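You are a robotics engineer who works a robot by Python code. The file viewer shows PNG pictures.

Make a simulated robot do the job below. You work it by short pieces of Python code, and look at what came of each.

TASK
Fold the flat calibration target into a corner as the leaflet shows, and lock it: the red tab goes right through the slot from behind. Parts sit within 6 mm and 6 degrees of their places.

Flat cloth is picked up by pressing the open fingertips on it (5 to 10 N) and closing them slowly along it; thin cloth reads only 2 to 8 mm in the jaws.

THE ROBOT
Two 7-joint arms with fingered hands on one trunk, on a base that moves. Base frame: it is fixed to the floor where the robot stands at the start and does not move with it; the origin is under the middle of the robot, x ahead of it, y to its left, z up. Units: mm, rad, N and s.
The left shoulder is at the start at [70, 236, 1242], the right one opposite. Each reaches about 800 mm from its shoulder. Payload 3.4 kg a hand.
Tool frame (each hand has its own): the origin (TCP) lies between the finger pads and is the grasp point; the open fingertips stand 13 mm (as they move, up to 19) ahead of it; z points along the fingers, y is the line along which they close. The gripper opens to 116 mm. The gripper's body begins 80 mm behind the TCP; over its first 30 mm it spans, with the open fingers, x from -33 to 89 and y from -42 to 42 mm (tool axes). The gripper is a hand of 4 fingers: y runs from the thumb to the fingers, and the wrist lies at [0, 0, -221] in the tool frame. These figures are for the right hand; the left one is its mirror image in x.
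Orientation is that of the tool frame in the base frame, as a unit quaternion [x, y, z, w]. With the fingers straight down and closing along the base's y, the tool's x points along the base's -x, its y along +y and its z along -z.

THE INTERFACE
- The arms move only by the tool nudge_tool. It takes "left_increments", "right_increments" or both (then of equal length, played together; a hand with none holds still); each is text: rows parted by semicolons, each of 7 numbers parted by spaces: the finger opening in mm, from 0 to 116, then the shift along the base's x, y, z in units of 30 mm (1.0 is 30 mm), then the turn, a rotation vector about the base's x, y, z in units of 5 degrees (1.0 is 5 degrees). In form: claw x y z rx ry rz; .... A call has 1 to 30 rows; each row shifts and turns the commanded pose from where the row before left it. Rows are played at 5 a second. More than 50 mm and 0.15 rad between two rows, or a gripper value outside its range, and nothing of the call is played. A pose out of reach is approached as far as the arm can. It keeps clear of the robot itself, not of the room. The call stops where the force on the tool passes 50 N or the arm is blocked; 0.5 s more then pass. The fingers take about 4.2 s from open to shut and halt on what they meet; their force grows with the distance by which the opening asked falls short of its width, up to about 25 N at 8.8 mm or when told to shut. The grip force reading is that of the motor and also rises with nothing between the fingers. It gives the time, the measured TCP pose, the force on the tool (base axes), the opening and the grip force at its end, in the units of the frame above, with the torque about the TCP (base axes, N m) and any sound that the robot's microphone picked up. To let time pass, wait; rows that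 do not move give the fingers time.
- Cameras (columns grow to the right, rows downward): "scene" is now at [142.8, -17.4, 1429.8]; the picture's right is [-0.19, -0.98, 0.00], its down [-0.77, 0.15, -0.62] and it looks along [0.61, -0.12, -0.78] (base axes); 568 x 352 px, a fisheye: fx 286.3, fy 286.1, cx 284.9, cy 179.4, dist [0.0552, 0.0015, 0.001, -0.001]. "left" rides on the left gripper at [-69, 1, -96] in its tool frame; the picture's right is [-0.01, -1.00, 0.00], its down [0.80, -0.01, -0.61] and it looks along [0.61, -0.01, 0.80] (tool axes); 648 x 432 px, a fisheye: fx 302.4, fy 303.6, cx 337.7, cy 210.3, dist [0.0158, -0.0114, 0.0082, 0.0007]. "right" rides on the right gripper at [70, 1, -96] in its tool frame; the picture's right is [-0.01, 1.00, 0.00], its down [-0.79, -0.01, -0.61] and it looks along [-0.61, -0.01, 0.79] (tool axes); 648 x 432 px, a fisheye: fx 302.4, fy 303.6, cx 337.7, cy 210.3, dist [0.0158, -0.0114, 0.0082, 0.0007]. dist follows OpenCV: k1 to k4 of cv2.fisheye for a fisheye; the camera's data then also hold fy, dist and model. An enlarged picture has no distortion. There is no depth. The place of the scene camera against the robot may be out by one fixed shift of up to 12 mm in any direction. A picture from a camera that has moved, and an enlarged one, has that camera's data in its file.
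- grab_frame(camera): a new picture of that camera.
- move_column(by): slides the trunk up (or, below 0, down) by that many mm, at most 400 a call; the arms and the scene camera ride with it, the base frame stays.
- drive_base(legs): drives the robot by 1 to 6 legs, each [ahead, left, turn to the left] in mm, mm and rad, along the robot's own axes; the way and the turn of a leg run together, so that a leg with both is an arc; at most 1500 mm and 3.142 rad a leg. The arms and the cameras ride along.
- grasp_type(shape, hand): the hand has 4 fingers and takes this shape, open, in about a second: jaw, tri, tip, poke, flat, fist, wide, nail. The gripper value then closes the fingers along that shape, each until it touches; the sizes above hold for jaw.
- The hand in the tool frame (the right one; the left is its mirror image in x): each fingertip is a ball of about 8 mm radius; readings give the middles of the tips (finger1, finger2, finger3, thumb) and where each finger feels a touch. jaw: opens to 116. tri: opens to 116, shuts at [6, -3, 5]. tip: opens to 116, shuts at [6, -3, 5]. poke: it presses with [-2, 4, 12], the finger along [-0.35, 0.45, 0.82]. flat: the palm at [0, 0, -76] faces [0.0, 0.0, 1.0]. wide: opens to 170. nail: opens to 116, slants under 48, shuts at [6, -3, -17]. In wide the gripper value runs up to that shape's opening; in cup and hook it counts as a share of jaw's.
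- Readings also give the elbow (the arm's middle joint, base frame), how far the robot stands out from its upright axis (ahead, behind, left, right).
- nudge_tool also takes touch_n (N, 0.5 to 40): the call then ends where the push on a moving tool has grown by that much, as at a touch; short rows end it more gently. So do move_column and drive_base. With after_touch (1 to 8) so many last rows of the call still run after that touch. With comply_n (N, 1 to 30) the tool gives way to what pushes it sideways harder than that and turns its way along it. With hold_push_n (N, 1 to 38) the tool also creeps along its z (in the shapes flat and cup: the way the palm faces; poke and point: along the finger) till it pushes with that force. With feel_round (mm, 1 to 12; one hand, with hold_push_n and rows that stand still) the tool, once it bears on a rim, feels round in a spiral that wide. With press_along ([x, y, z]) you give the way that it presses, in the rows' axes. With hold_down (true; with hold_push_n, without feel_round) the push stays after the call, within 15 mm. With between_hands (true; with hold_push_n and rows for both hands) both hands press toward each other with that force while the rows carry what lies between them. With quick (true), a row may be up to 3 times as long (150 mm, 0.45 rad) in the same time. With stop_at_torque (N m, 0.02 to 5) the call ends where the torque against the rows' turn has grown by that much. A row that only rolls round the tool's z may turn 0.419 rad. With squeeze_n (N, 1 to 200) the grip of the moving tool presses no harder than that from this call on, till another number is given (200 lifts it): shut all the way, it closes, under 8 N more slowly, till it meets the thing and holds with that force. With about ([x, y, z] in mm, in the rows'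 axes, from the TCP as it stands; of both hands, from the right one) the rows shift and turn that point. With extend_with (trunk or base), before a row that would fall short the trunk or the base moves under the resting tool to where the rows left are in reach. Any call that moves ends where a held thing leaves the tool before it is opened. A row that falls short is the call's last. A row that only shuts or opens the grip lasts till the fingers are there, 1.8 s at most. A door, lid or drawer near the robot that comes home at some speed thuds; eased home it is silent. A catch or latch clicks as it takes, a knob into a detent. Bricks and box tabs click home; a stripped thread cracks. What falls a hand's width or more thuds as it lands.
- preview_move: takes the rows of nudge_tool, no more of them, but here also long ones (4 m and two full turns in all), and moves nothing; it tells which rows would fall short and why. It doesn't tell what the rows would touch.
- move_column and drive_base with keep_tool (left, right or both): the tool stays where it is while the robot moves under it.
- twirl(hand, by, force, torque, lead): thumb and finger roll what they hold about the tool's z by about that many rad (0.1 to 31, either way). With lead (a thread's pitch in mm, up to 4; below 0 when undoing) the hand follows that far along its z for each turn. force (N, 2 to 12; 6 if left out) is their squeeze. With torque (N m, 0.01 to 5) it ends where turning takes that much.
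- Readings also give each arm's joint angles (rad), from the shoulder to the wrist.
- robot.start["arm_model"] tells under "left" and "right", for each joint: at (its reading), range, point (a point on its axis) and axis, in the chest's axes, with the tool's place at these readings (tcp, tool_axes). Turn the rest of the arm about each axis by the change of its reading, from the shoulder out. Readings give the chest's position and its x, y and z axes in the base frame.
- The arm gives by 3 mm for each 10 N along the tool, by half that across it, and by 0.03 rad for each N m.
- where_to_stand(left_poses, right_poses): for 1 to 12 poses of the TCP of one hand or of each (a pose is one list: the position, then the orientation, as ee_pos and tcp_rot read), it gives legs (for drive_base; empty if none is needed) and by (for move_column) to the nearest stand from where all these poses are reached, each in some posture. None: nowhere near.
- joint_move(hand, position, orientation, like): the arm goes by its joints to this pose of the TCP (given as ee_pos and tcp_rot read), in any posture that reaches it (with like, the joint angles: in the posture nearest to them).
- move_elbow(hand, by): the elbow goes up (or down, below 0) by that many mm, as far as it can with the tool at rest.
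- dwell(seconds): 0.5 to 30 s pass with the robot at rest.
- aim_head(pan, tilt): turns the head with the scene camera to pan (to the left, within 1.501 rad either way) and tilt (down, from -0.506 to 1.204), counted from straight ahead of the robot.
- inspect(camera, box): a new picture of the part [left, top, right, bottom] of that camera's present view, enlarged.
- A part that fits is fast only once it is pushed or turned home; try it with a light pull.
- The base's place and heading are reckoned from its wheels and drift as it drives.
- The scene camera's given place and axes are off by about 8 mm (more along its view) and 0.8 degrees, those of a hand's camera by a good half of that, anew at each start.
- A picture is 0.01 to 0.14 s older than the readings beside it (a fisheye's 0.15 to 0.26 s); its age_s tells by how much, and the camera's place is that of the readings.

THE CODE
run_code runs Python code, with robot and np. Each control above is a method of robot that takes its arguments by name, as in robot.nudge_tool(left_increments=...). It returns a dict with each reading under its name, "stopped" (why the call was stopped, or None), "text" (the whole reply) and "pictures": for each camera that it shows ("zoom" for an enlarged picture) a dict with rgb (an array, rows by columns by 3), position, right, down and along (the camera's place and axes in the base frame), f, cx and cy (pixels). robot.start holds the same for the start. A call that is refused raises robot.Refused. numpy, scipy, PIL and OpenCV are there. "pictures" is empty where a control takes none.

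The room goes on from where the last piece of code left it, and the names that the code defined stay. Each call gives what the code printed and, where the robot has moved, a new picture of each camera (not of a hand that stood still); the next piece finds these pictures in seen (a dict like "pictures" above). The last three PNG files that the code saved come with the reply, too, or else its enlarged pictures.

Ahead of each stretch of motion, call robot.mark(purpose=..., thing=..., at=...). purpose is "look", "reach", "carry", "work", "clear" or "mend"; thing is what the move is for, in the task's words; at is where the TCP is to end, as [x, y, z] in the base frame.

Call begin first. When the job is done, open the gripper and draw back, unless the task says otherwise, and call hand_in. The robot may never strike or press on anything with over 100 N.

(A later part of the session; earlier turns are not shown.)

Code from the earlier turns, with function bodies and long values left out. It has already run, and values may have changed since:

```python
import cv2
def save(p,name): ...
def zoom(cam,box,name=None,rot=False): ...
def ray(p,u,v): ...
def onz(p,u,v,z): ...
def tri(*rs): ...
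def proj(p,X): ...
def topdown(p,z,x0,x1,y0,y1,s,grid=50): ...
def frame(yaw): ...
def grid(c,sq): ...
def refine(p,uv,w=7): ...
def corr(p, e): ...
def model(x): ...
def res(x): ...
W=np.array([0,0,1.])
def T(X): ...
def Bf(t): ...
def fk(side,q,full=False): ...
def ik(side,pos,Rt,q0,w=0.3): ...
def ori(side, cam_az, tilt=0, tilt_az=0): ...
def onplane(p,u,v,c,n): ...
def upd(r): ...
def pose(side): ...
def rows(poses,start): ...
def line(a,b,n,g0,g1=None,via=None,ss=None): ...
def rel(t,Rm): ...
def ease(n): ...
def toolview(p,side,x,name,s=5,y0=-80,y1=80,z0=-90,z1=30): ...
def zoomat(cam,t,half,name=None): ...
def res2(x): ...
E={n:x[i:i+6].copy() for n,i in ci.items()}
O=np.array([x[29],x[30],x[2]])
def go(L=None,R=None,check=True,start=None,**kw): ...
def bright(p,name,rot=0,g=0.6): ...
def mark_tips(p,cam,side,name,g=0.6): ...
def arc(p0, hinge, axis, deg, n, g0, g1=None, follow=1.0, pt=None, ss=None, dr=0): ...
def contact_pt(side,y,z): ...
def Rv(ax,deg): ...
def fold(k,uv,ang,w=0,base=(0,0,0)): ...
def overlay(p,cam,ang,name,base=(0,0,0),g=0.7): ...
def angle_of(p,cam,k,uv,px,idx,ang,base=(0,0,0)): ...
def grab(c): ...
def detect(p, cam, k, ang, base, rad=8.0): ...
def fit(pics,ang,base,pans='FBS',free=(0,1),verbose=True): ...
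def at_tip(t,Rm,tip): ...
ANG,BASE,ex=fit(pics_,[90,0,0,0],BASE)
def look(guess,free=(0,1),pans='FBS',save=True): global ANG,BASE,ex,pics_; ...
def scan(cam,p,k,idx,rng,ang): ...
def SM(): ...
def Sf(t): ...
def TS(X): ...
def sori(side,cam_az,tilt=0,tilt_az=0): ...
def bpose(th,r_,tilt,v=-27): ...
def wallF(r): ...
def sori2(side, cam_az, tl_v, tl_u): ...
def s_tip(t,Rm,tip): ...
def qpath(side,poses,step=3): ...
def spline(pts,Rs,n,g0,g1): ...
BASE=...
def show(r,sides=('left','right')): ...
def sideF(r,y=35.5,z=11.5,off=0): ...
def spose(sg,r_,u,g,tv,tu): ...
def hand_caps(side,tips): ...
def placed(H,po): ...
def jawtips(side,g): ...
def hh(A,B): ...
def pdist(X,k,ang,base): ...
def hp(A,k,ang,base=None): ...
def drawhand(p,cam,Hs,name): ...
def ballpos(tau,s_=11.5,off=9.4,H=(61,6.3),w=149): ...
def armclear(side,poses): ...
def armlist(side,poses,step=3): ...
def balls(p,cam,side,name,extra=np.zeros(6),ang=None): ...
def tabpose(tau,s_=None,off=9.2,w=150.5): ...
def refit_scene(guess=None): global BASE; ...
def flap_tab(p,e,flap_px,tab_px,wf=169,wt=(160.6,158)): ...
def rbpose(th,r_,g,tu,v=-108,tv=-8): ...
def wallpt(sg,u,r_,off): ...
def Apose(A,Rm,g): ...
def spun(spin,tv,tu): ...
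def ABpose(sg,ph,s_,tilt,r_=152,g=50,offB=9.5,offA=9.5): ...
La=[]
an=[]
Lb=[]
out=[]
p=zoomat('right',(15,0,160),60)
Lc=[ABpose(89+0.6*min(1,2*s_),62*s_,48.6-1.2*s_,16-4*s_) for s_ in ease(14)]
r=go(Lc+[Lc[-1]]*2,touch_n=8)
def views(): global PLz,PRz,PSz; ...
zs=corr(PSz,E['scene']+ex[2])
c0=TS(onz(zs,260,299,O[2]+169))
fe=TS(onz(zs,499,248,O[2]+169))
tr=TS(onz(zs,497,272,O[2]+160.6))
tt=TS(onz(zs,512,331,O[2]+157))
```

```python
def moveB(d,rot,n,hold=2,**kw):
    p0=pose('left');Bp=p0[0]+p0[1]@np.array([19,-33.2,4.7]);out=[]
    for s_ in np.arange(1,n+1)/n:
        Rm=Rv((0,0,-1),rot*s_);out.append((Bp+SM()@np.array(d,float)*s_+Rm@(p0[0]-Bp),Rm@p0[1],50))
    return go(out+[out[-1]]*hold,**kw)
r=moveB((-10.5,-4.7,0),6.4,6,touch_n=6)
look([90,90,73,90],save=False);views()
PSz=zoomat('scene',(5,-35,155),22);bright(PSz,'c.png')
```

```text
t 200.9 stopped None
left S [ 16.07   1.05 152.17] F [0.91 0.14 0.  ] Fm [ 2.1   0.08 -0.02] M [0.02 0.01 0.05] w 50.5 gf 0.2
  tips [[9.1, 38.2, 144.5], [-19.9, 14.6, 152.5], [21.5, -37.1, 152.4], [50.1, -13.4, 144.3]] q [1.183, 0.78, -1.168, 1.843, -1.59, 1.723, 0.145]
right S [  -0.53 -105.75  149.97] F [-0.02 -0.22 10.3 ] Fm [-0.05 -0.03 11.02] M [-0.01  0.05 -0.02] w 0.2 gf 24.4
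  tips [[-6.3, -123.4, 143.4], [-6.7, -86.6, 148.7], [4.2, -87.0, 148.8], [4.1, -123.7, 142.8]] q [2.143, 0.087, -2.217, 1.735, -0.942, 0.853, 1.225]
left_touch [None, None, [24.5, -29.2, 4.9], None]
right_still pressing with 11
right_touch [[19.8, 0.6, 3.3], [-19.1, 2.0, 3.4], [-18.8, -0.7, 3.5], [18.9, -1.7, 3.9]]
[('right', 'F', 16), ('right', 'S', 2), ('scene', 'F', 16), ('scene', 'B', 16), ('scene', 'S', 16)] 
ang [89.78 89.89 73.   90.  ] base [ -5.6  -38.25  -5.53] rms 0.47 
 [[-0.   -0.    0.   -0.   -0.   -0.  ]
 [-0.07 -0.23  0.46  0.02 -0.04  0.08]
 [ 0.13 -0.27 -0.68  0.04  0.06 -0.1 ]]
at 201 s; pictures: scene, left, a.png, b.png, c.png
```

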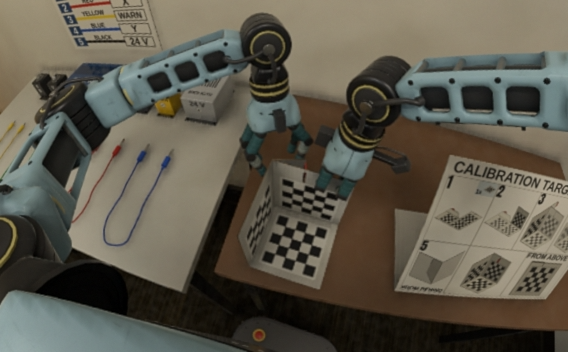

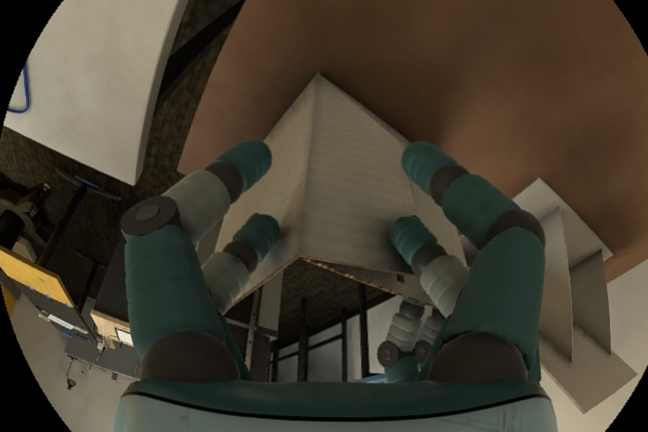

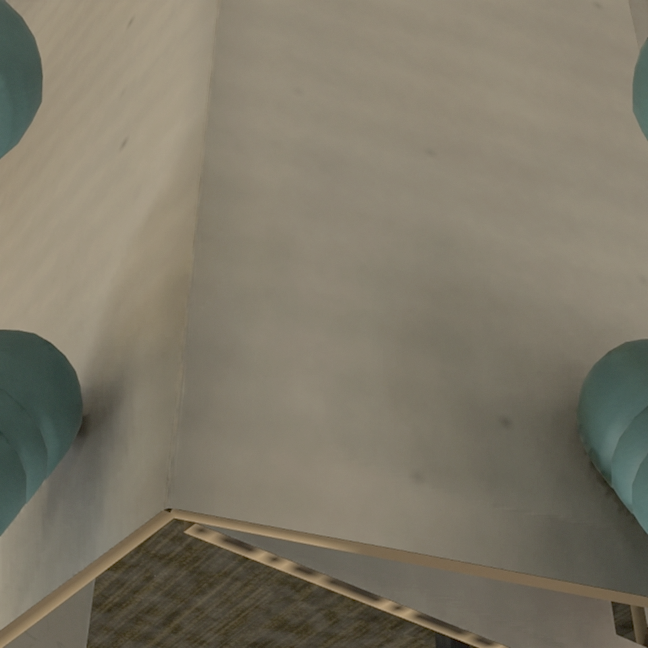

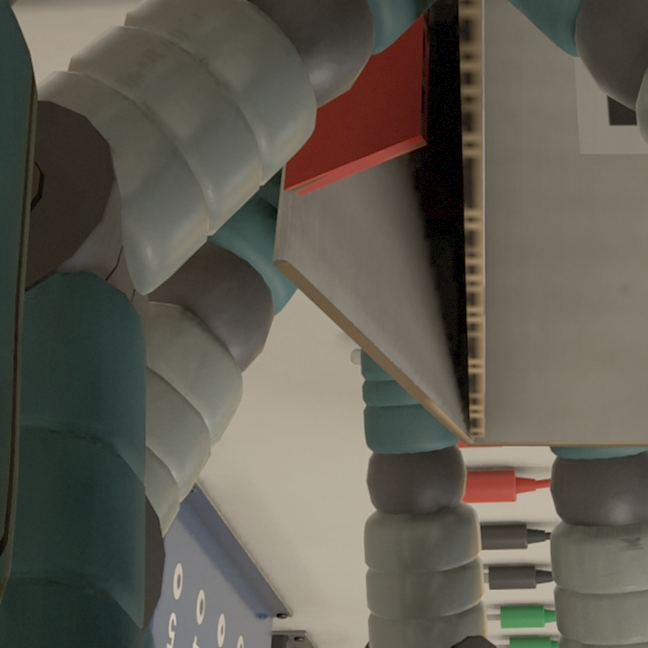

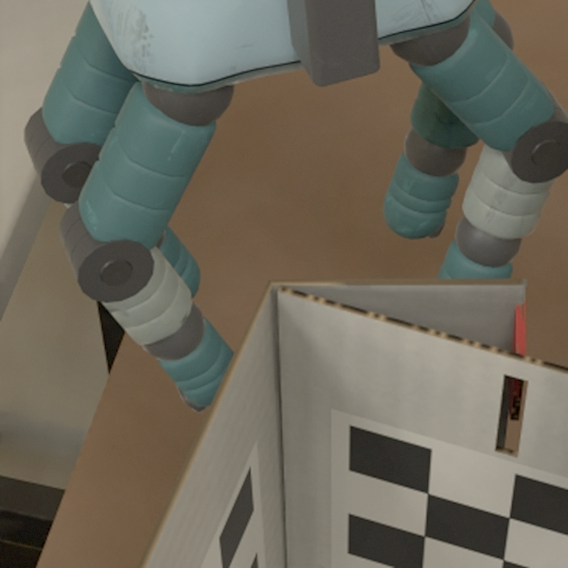

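```python
r=moveB((-8,-2.3,0),3.5,6,touch_n=5)
look([90,90,83,90],save=False);views()
PSz=zoomat('scene',(5,-35,155),22);bright(PSz,'c.png')
```

```text
t 202.7 stopped None
left S [ 12.59  -0.85 151.67] F [ 2.   -1.06 -0.5 ] Fm [1.93 0.32 0.49] M [-0.02  0.02  0.09] w 50.7 gf 0.1
  tips [[8.4, 36.7, 144.0], [-22.4, 15.3, 152.0], [14.4, -39.2, 150.8], [45.5, -17.7, 143.8]] q [1.185, 0.775, -1.175, 1.854, -1.59, 1.735, 0.101]
right S [  -1.47 -105.    150.67] F [-0.24 -1.05 10.8 ] Fm [-1.15  0.29 11.23] M [0.01 0.04 0.03] w 0.2 gf 24.9
  tips [[-7.4, -122.6, 144.1], [-7.5, -85.8, 149.4], [3.4, -86.3, 149.5], [3.1, -123.0, 143.5]] q [2.143, 0.087, -2.217, 1.735, -0.942, 0.853, 1.225]
left_touch [None, None, [24.6, -30.3, 5.3], None]
right_still pressing with 11
right_touch [[18.8, 0.5, 3.6], [-19.0, 1.0, 3.6], [-18.4, -0.7, 4.0], [18.9, -1.0, 4.7]]
[('right', 'F', 16), ('right', 'S', 2), ('scene', 'F', 16), ('scene', 'B', 16), ('scene', 'S', 16)] 
ang [89.87 89.62 83.   90.  ] base [ -6.22 -38.26  -5.37] rms 0.45 
 [[ 0.    0.   -0.   -0.   -0.    0.  ]
 [-0.16 -0.15  0.27  0.03 -0.03  0.07]
 [ 0.02 -0.12 -0.53  0.05  0.08 -0.11]]
at 203 s; pictures: scene, left, a.png, b.png, c.png
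```

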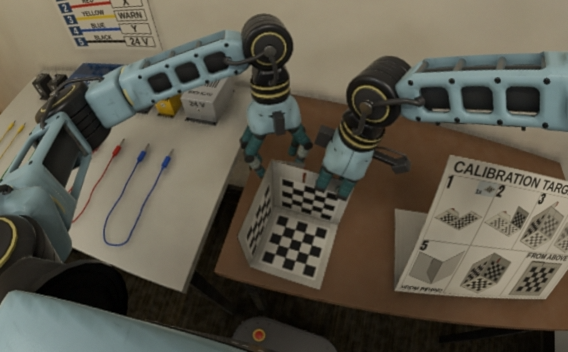

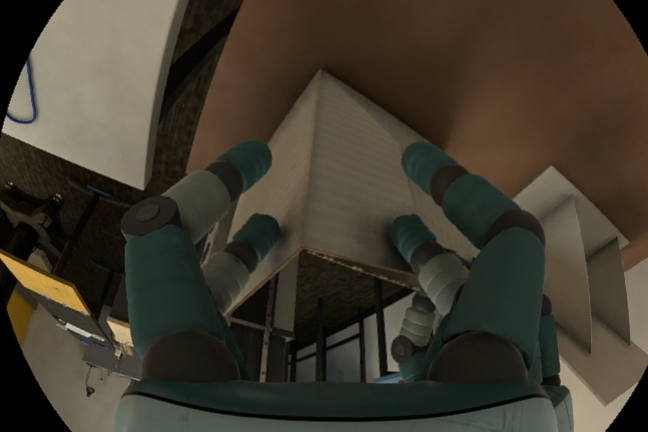

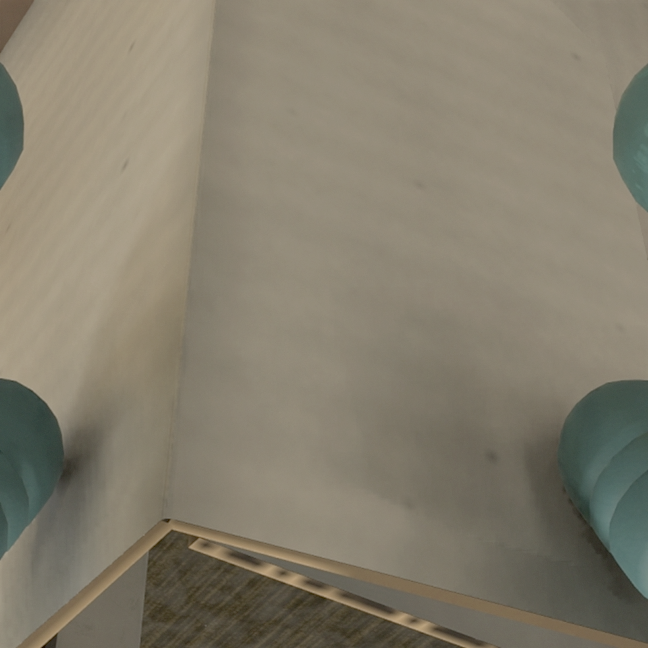

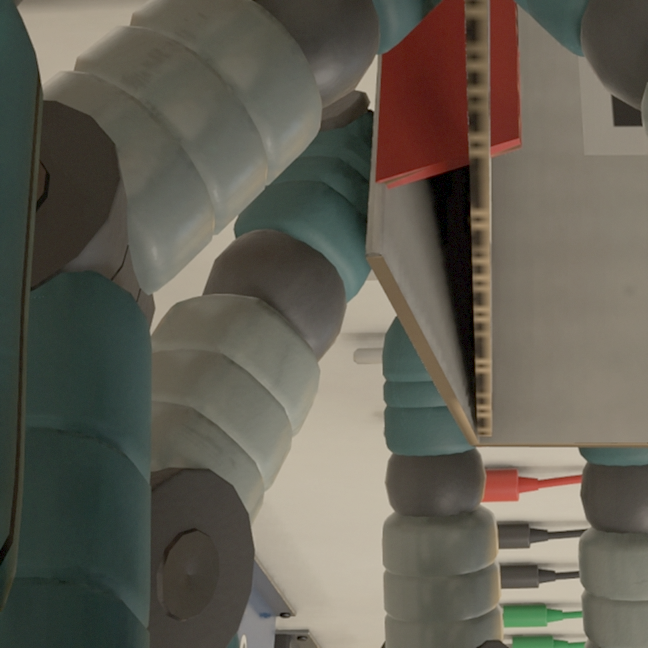

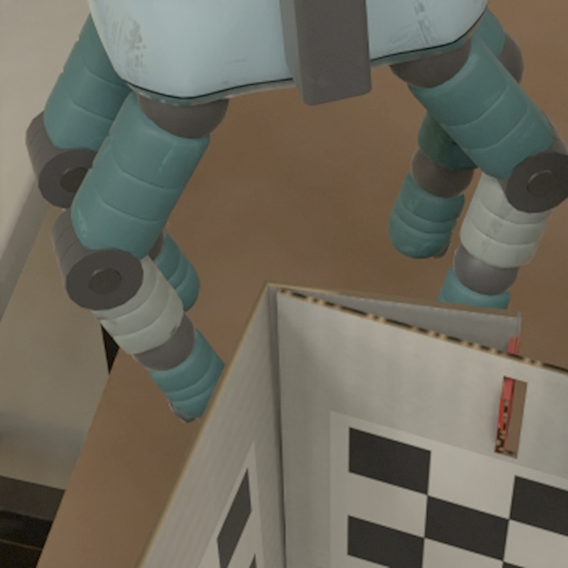

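```python
r=moveB((-9.5,-3.8,0),2.0,8,touch_n=6);print(r['text'][-300:])
look([90,90,90,90],save=False);views()
PSz=zoomat('scene',(5,-35,155),22);bright(PSz,'c.png')
```

```text
t 205.1 stopped None
left S [  5.18  -3.61 151.77] F [3.95 2.86 0.8 ] Fm [ 4.09  2.64 -0.08] M [-0.    0.01  0.17] w 50.4 gf 0.0
  tips [[2.1, 34.1, 144.0], [-29.2, 13.6, 152.0], [5.8, -42.0, 151.0], [37.5, -21.5, 144.0]] q [1.18, 0.778, -1.175, 1.885, -1.588, 1.733, 0.098]
right S [  -2.24 -105.14  149.37] F [-4.41 -1.33 11.  ] Fm [-3.76 -1.45 11.25] M [-0.07  0.01  0.12] w 0.2 gf 25.3
  tips [[-8.1, -122.8, 142.8], [-9.7, -85.3, 148.0], [1.9, -85.2, 148.4], [2.6, -122.1, 142.7]] q [2.143, 0.089, -2.217, 1.737, -0.942, 0.855, 1.222]
left_touch [None, None, [24.1, -29.2, 6.0], None]
right_still pressing with 11
right_touch [[18.2, 0.9, 3.8], [-19.4, 1.9, 3.2], [-18.1, -0.2, 3.7], [18.0, -0.4, 4.1]]
heard click
trunk travel left (down, up): [-749.0, 191.0]
robot x, y, heading: [246.1, -51.0, -0.39]
stands out: [517.0, 263.0, 482.0, 304.0]
chest position: [248.7, -53.2, 1242.7]
chest axes: [[0.9258, -0.378, -0.0018], [0.378, 0.9258, -0.001], [0.0021, 0.0002, 1.0]]
head pan, tilt: [0.358, 0.998]
heard: click
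[('right', 'F', 16), ('scene', 'F', 16), ('scene', 'B', 16), ('scene', 'S', 16)] 
ang [90.01 89.84 90.   90.  ] base [-10.07 -37.32  -3.93] rms 0.5 
 [[ 0.   -0.   -0.    0.    0.    0.  ]
 [-0.49  0.25 -0.7  -0.05 -0.05  0.07]
 [-0.44  0.05 -0.59  0.04  0.02 -0.15]]
at 205 s; pictures: scene, left, a.png, b.png, c.png
```

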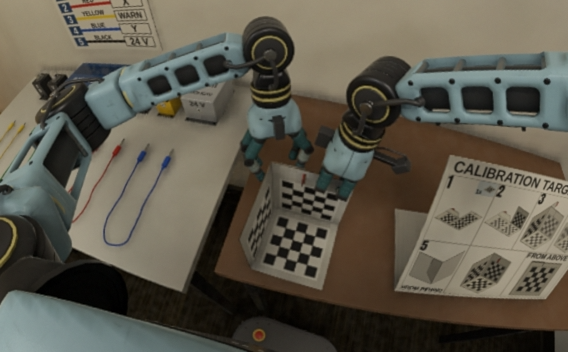

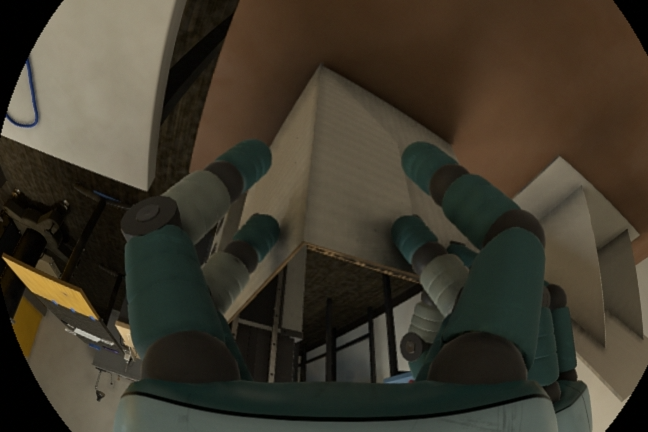

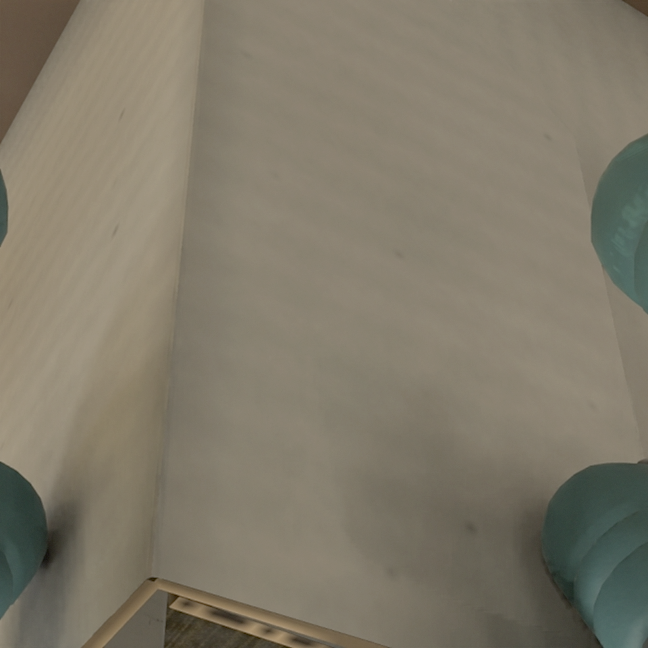

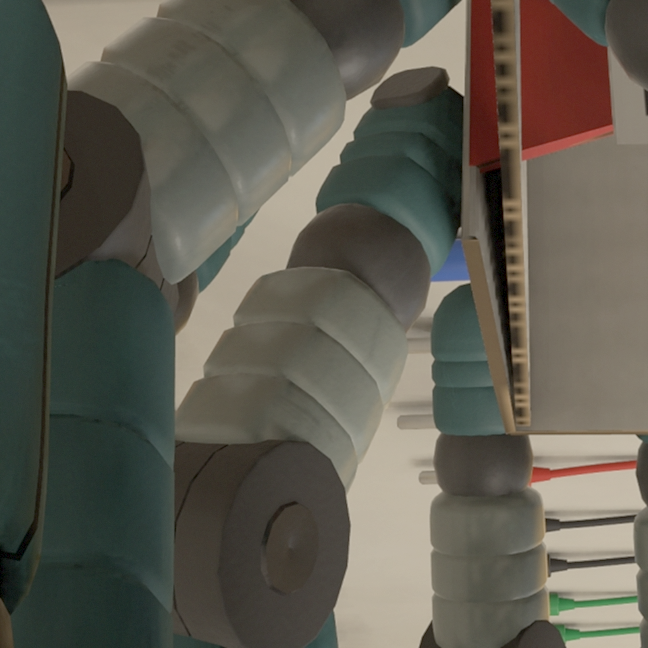

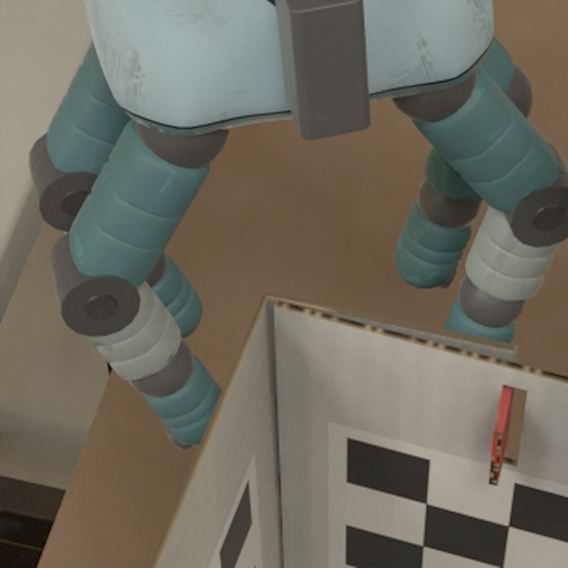

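```python
r=moveB((-3.5,0.5,0),0,4,touch_n=5)
look([90,90,90,90],save=False);views()
PSz=zoomat('scene',(5,-35,155),22);bright(PSz,'c.png')
```

```text
t 206.7 stopped None
left S [  6.7   -3.61 150.37] F [ 4.89  1.48 -0.5 ] Fm [5.34 1.6  0.18] M [0.01 0.   0.17] w 50.5 gf 0.1
  tips [[4.5, 34.1, 142.7], [-27.3, 14.4, 150.6], [7.5, -42.9, 151.2], [38.6, -22.3, 142.6]] q [1.176, 0.787, -1.175, 1.899, -1.588, 1.731, 0.106]
right S [  -1.17 -105.78  149.37] F [-4.51 -1.03 10.6 ] Fm [-4.15 -1.3  11.87] M [-0.1  -0.    0.16] w 0.2 gf 25.2
  tips [[-7.5, -123.3, 142.8], [-8.1, -85.8, 148.0], [3.5, -86.0, 148.4], [3.2, -122.8, 142.7]] q [2.143, 0.089, -2.217, 1.737, -0.942, 0.855, 1.22]
left_touch [None, None, [22.8, -31.1, 5.4], None]
right_still pressing with 11
right_touch [[17.3, 1.5, 3.7], [-19.0, 2.3, 4.3], [-18.5, 0.6, 3.3], [17.4, -0.8, 4.1]]
[('right', 'F', 16), ('scene', 'F', 16), ('scene', 'B', 16), ('scene', 'S', 16)] 
ang [90.02 89.89 90.   90.  ] base [-10.92 -37.14  -3.63] rms 0.49 
 [[-0.    0.    0.   -0.    0.   -0.  ]
 [-0.36  0.32 -0.86 -0.06 -0.04  0.06]
 [-0.45 -0.14 -0.67  0.02 -0.01 -0.13]]
at 207 s; pictures: scene, a.png, b.png, c.png
```

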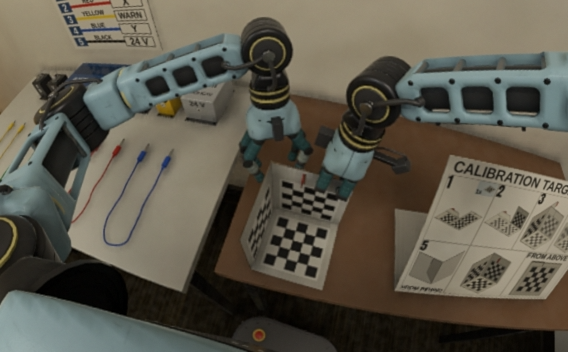

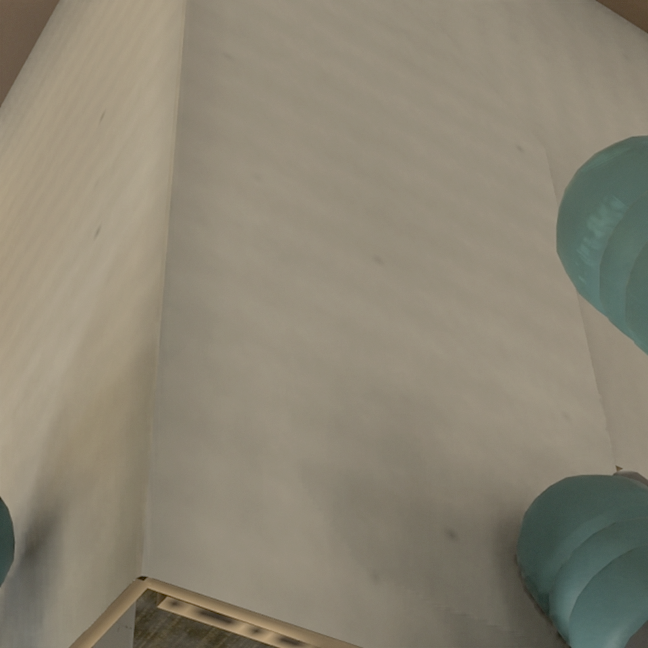

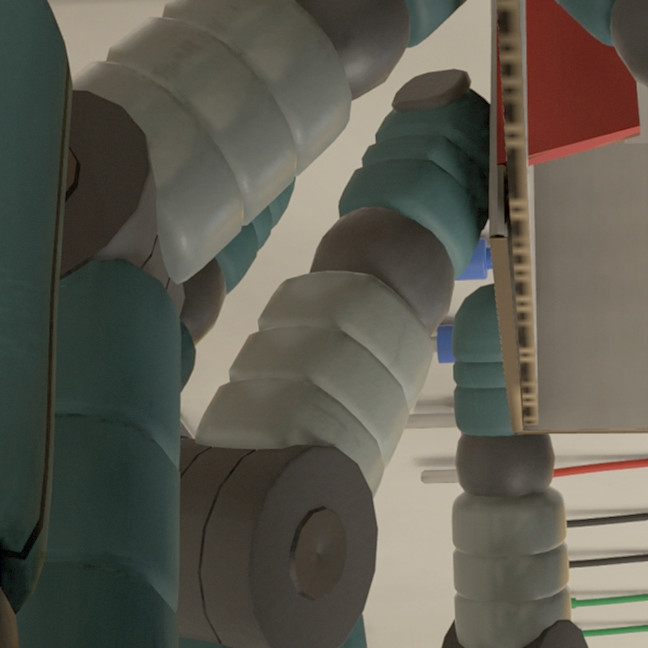

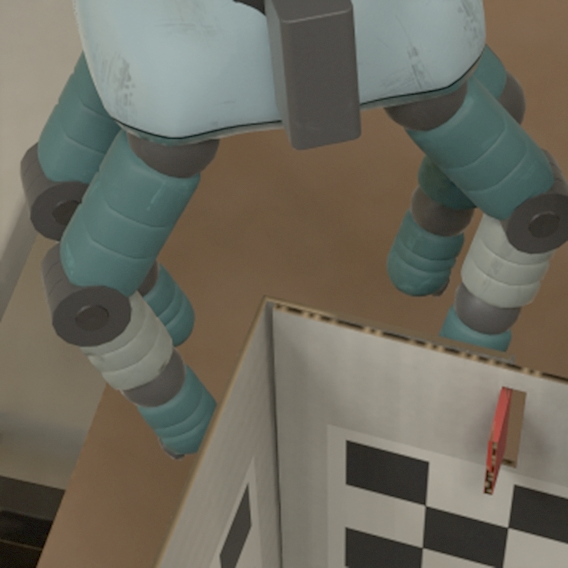

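```python
zs=corr(PSz,E['scene']+ex[2])
a=TS(onz(zs,508,389,O[2]+159.8));b=TS(onz(zs,494,441,O[2]+157));print(a,b,np.degrees(np.arctan2(b[1]-a[1],a[0]-b[0])))
robot.mark(purpose='clear',thing='flap of the calibration target',at=Sf((30,60,280)).tolist())
r=moveB((13,5,0),-2,6,hold=4)
look([90,90,90,90],save=False);views()
PSz=zoomat('scene',(5,-35,155),22);bright(PSz,'c.png')
```

```text
[ -0.31 -56.34 159.8 ] [-13.55 -56.67 157.  ] -1.4274832326339983
t 208.8 stopped None
left S [ 16.85   0.86 151.87] F [-0.13 -0.25  0.9 ] Fm [ 0.12 -0.04  0.02] M [ 0.01 -0.02 -0.02] w 50.2 gf 0.0
  tips [[14.0, 38.5, 144.1], [-17.5, 18.3, 152.2], [17.5, -37.1, 151.0], [49.0, -17.3, 144.0]] q [1.182, 0.785, -1.169, 1.861, -1.587, 1.731, 0.091]
right S [   0.84 -106.27  149.77] F [-0.44 -0.89 10.3 ] Fm [ 0.04 -0.01 10.25] M [-0.07 -0.    0.09] w 0.2 gf 25.5
  tips [[-5.6, -123.7, 143.2], [-5.9, -86.2, 148.4], [5.7, -86.5, 148.8], [6.1, -124.1, 143.1]] q [2.142, 0.087, -2.217, 1.733, -0.942, 0.855, 1.22]
right_still pressing with 11
right_touch [[18.3, 1.4, 4.5], [-19.0, 2.0, 3.4], [-18.4, -0.1, 4.5], [18.3, -1.3, 3.6]]
[('right', 'F', 16), ('scene', 'F', 16), ('scene', 'B', 16), ('scene', 'S', 16)] 
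ang [89.94 89.9  90.   90.  ] base [ -7.26 -37.21  -3.92] rms 0.63 
 [[ 0.    0.   -0.    0.   -0.   -0.  ]
 [-1.88 -0.1  -0.51  0.   -0.25 -0.14]
 [-0.94  2.43  0.29  0.5   0.1  -0.15]]
at 209 s; pictures: scene, left, a.png, b.png, c.png
```

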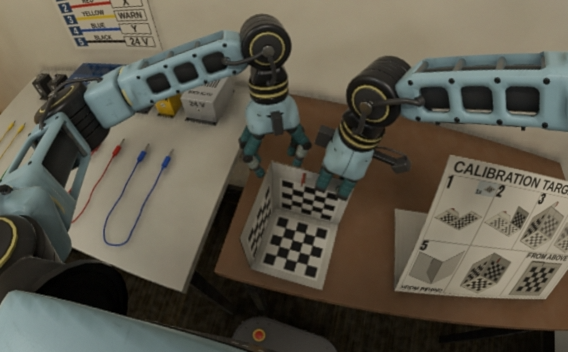

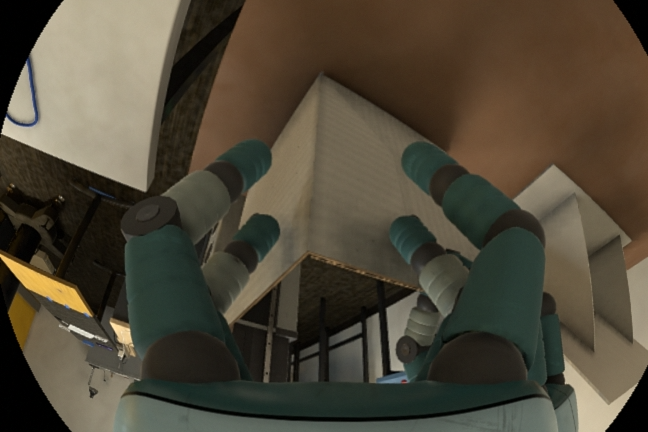

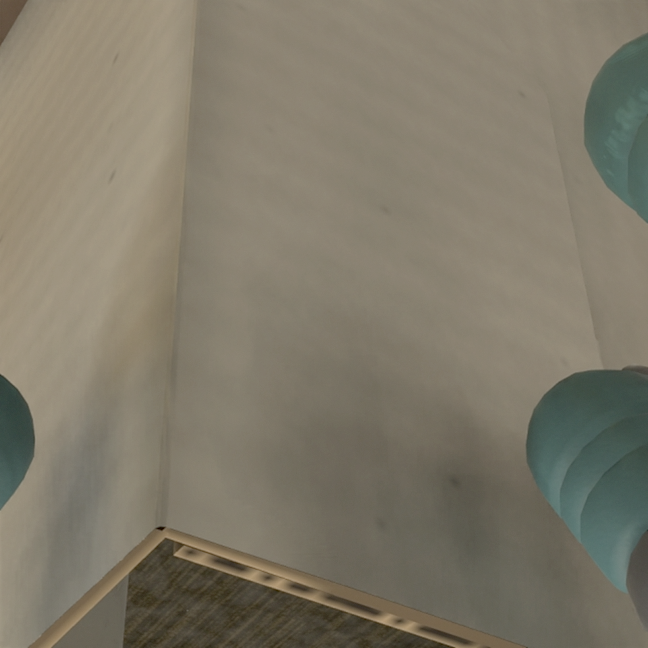

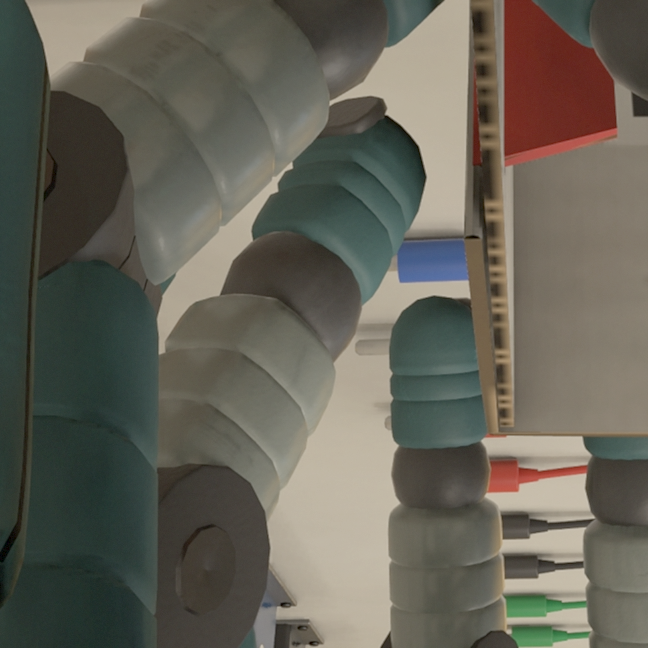

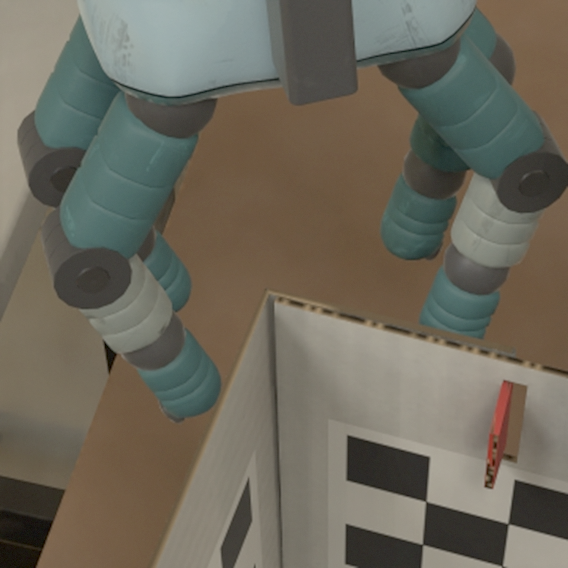

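```python
p0=pose('left');q0=pose('right');M=SM()
q1=(q0[0]+M@np.array([-1.5,0,3.]),q0[1]);gR=(Sf((-20,-125,265)),q0[1]);gL=(Sf((30,125,235)),p0[1])
Rr=[q1+(0,)]*2+[q1+(116,)]*5+line(q1,gR,17,116,via=q1[0]+70*W)
Lr=line(p0,gL,24,50,via=p0[0]+M@np.array([20,35,55.]));Lr=[(p,Rm,50 if i<8 else 116) for i,(p,Rm,g) in enumerate(Lr)]
print([float(hh(placed(hand_caps('left',jawtips('left',min(116,50+5.4*max(0,i-7)))),Lr[i]),placed(hand_caps('right',jawtips('right',min(116,5.4*max(0,i-1)))),Rr[i]))[0]) for i in range(0,24,2)])
armlist('right',Rr,8)
robot.mark(purpose='clear',thing='calibration target',at=gR[0].tolist())
r=go(Lr,Rr)
r=upd(robot.dwell(seconds=5));print(r.get('heard'))
look([90,90,90,90],save=False)
PSz=zoomat('scene',(0,-35,150),22);bright(PSz,'a.png')
p=zoomat('scene',(-50,-70,90),75);overlay(p,'scene',[90,90,90,90],'b.png',BASE)
PRz=zoomat('right',(0,-35,155),50);bright(PRz,'c.png')
```

```text
[20.4, 24.9, 33.4, 44.1, 54.2, 63.7, 74.8, 88.7, 103.7, 119.9, 137.6, 149.5]
0 axis to leaflet 173.0 elbow [-152. -404.  524.] wrist [ -22. -174.  372.] [ 2.14  0.09 -2.21  1.73 -0.94  0.86  1.21]
8 axis to leaflet 177.0 elbow [-154. -405.  527.] wrist [ -22. -174.  379.] [ 2.15  0.1  -2.2   1.73 -0.93  0.88  1.21]
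16 axis to leaflet 227.0 elbow [-176. -425.  555.] wrist [ -28. -180.  448.] [ 2.27  0.18 -2.11  1.76 -0.84  1.02  1.18]
23 axis to leaflet 255.0 elbow [-193. -440.  569.] wrist [ -39. -191.  484.] [ 2.34  0.25 -2.07  1.79 -0.8   1.1   1.17]
t 214.1 stopped None
left S [ 31.05 124.04 234.87] F [ 0.32 -0.31 -0.3 ] Fm None M [ 0.01 -0.01  0.01] w 115.5 gf 0.1
  tips [[11.1, 188.9, 227.0], [-21.0, 169.0, 233.2], [50.4, 59.0, 234.8], [80.0, 77.2, 226.4]] q [1.344, 1.063, -1.098, 1.791, -1.4, 1.897, -0.183]
right S [ -18.63 -124.36  261.07] F [0.44 0.26 0.4 ] Fm None M [-0.01  0.01 -0.01] w 114.4 gf 0.1
  tips [[-85.3, -141.2, 253.9], [-83.8, -102.2, 258.1], [47.9, -107.1, 259.1], [47.2, -143.6, 254.6]] q [2.339, 0.253, -2.066, 1.805, -0.815, 1.091, 1.189]
None
[('right', 'F', 16), ('right', 'S', 16), ('scene', 'F', 16), ('scene', 'B', 16), ('scene', 'S', 16)] 
ang [90.07 89.86 90.   90.  ] base [-10.51 -37.14  -3.9 ] rms 0.48 
 [[-0.    0.   -0.    0.    0.    0.  ]
 [-0.09  0.63 -0.85 -0.11 -0.    0.05]
 [-0.16 -0.26 -0.49 -0.01 -0.01 -0.06]]
at 219 s; pictures: scene, right, left, a.png, b.png, c.png
```

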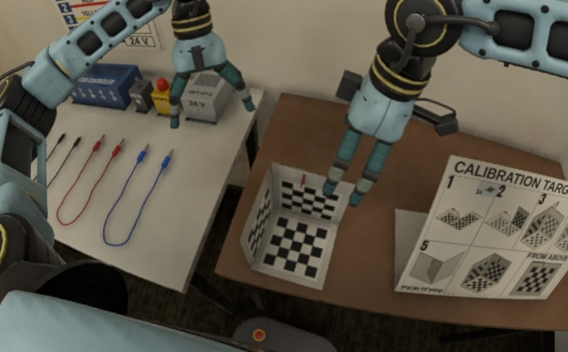

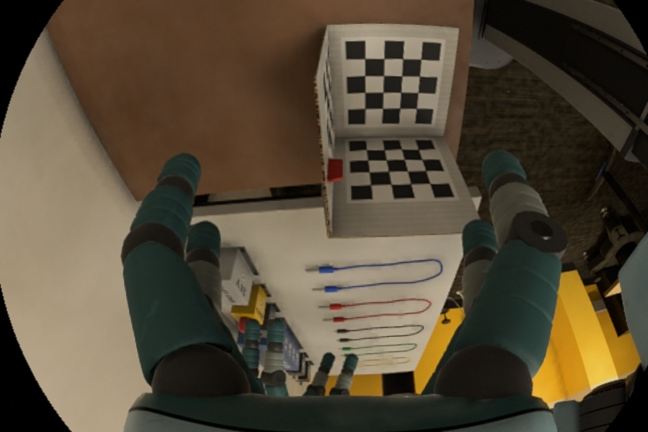

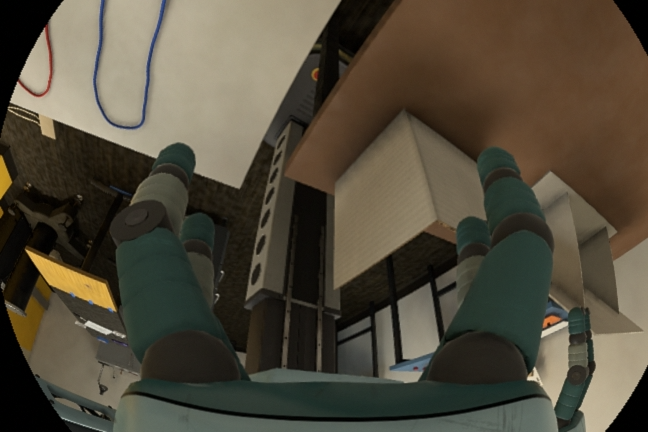

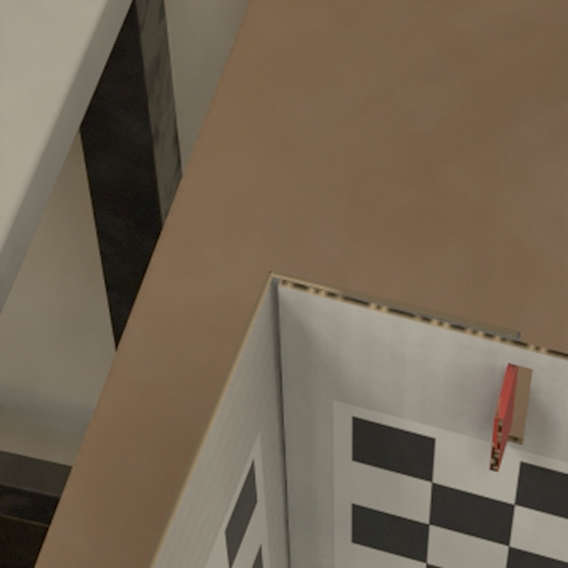

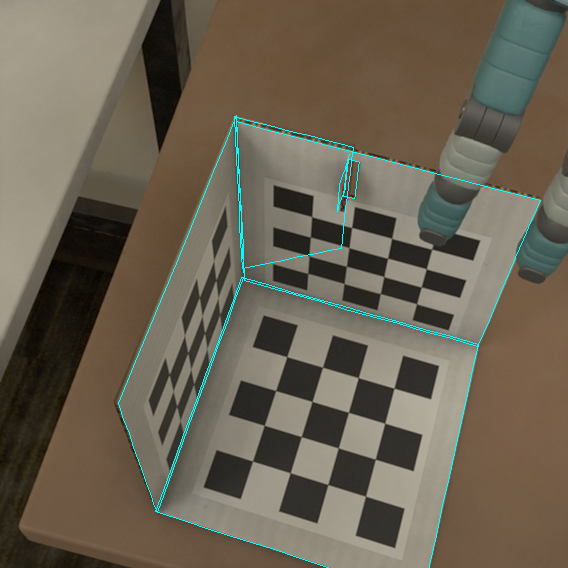

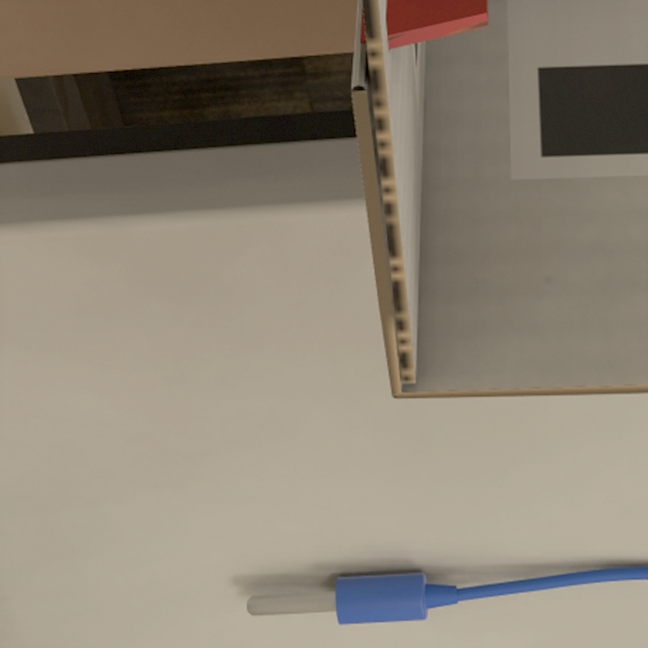

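```python
def tabstate():
    p=zoomat('right',(-3,-55,158),30);pc=corr(p,E['right']+ex[1]);im=p['rgb'].astype(int)
    red=(im[...,0]>2.2*im[...,1])&(im[...,0]>60);red=cv2.morphologyEx(red.astype(np.uint8),cv2.MORPH_OPEN,np.ones((3,3),np.uint8))
    n_,lab,st,_=cv2.connectedComponentsWithStats(red);o=np.argsort(-st[1:,4])[:2]+1
    print(st[o].tolist());return p
p1=tabstate();bright(p1,'a.png')
r=upd(robot.dwell(seconds=20));print(r.get('heard'))
p2=tabstate();bright(p2,'b.png')
look([90,90,90,90],save=False)
PSz=zoomat('scene',(0,-35,150),22);bright(PSz,'c.png')
```

```text
[[398, 0, 129, 83, 8648]]
None
[[398, 0, 129, 83, 8637]]
[('right', 'F', 16), ('right', 'S', 16), ('scene', 'F', 16), ('scene', 'B', 16), ('scene', 'S', 16)] 
ang [90.08 89.86 90.   90.  ] base [-10.53 -37.12  -3.91] rms 0.48 
 [[ 0.    0.    0.    0.    0.    0.  ]
 [-0.09  0.65 -0.84 -0.11 -0.    0.06]
 [-0.14 -0.25 -0.49 -0.01 -0.02 -0.05]]
at 239 s; pictures: scene, a.png, b.png, c.png
```

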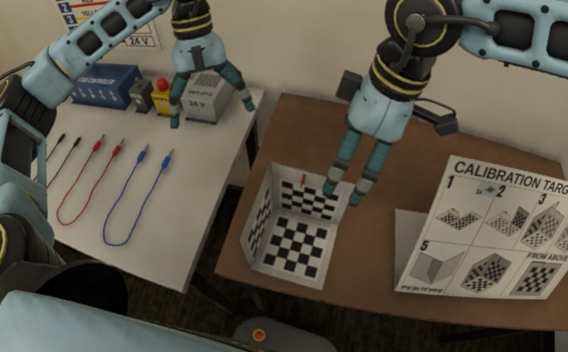

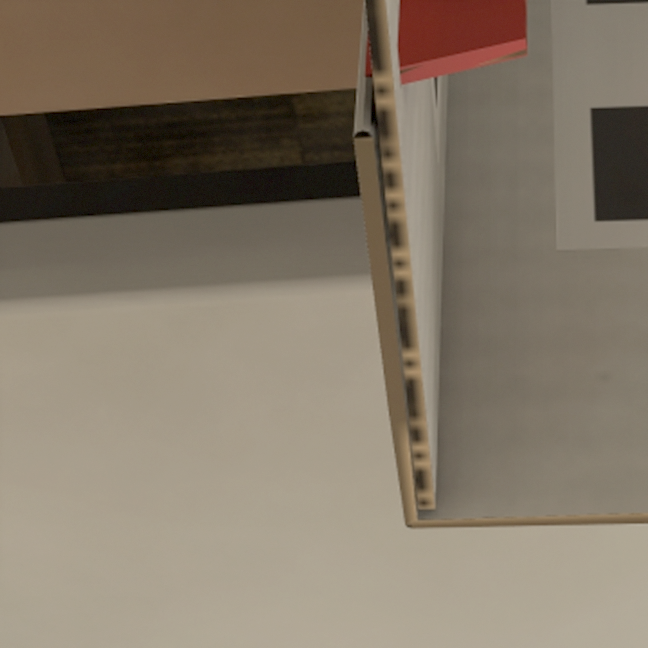

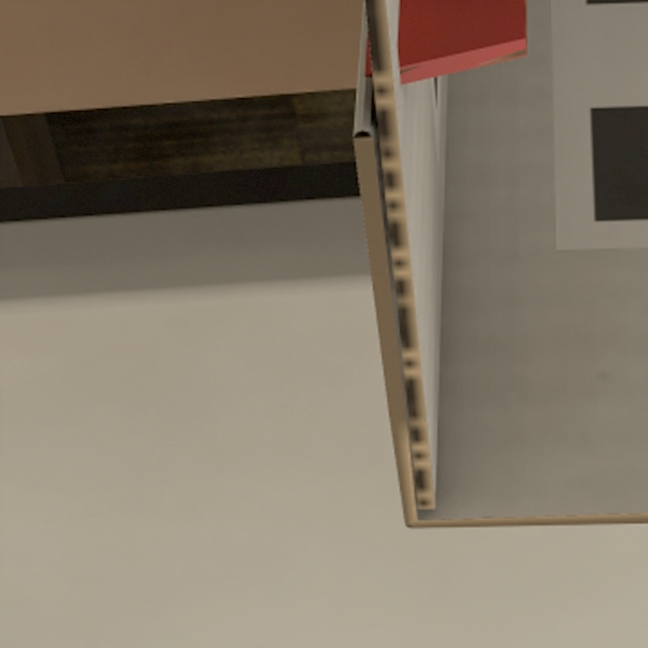

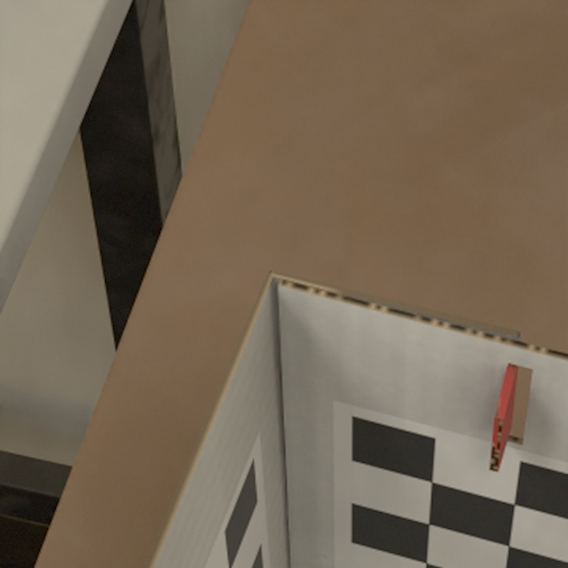

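```python
zs=corr(PSz,E['scene']+ex[2]);zr=corr(p2,E['right']+ex[1])
a,e1=tri(ray(zs,513,365),ray(zr,401,76));b,e2=tri(ray(zs,499.5,418),ray(zr,526,46));a,b=TS(a),TS(b)
print('tab at wall',a,'tip',b,np.round(e1+e2,2),'off square',np.degrees(np.arctan2(b[1]-a[1],a[0]-b[0])))
c0=TS(onz(zr,411,522,O[2]+169));c1=TS(onz(zr,363,135,O[2]+169));print('flap',c0,c1,-np.degrees(np.arctan2(*(c1-c0)[1::-1])))
```

```text
tab at wall [ -2.21 -56.27 162.61] tip [-14.76 -56.62 158.83] [0.   0.   0.17 0.17] off square -1.5914352219967614
flap [  0.86   5.46 169.  ] [  1.48 -54.3  169.  ] 89.4039368064569
at 239 s; pictures: none, as the robot has not moved
```

Request:
hand_in()

```text
Handed in.
```

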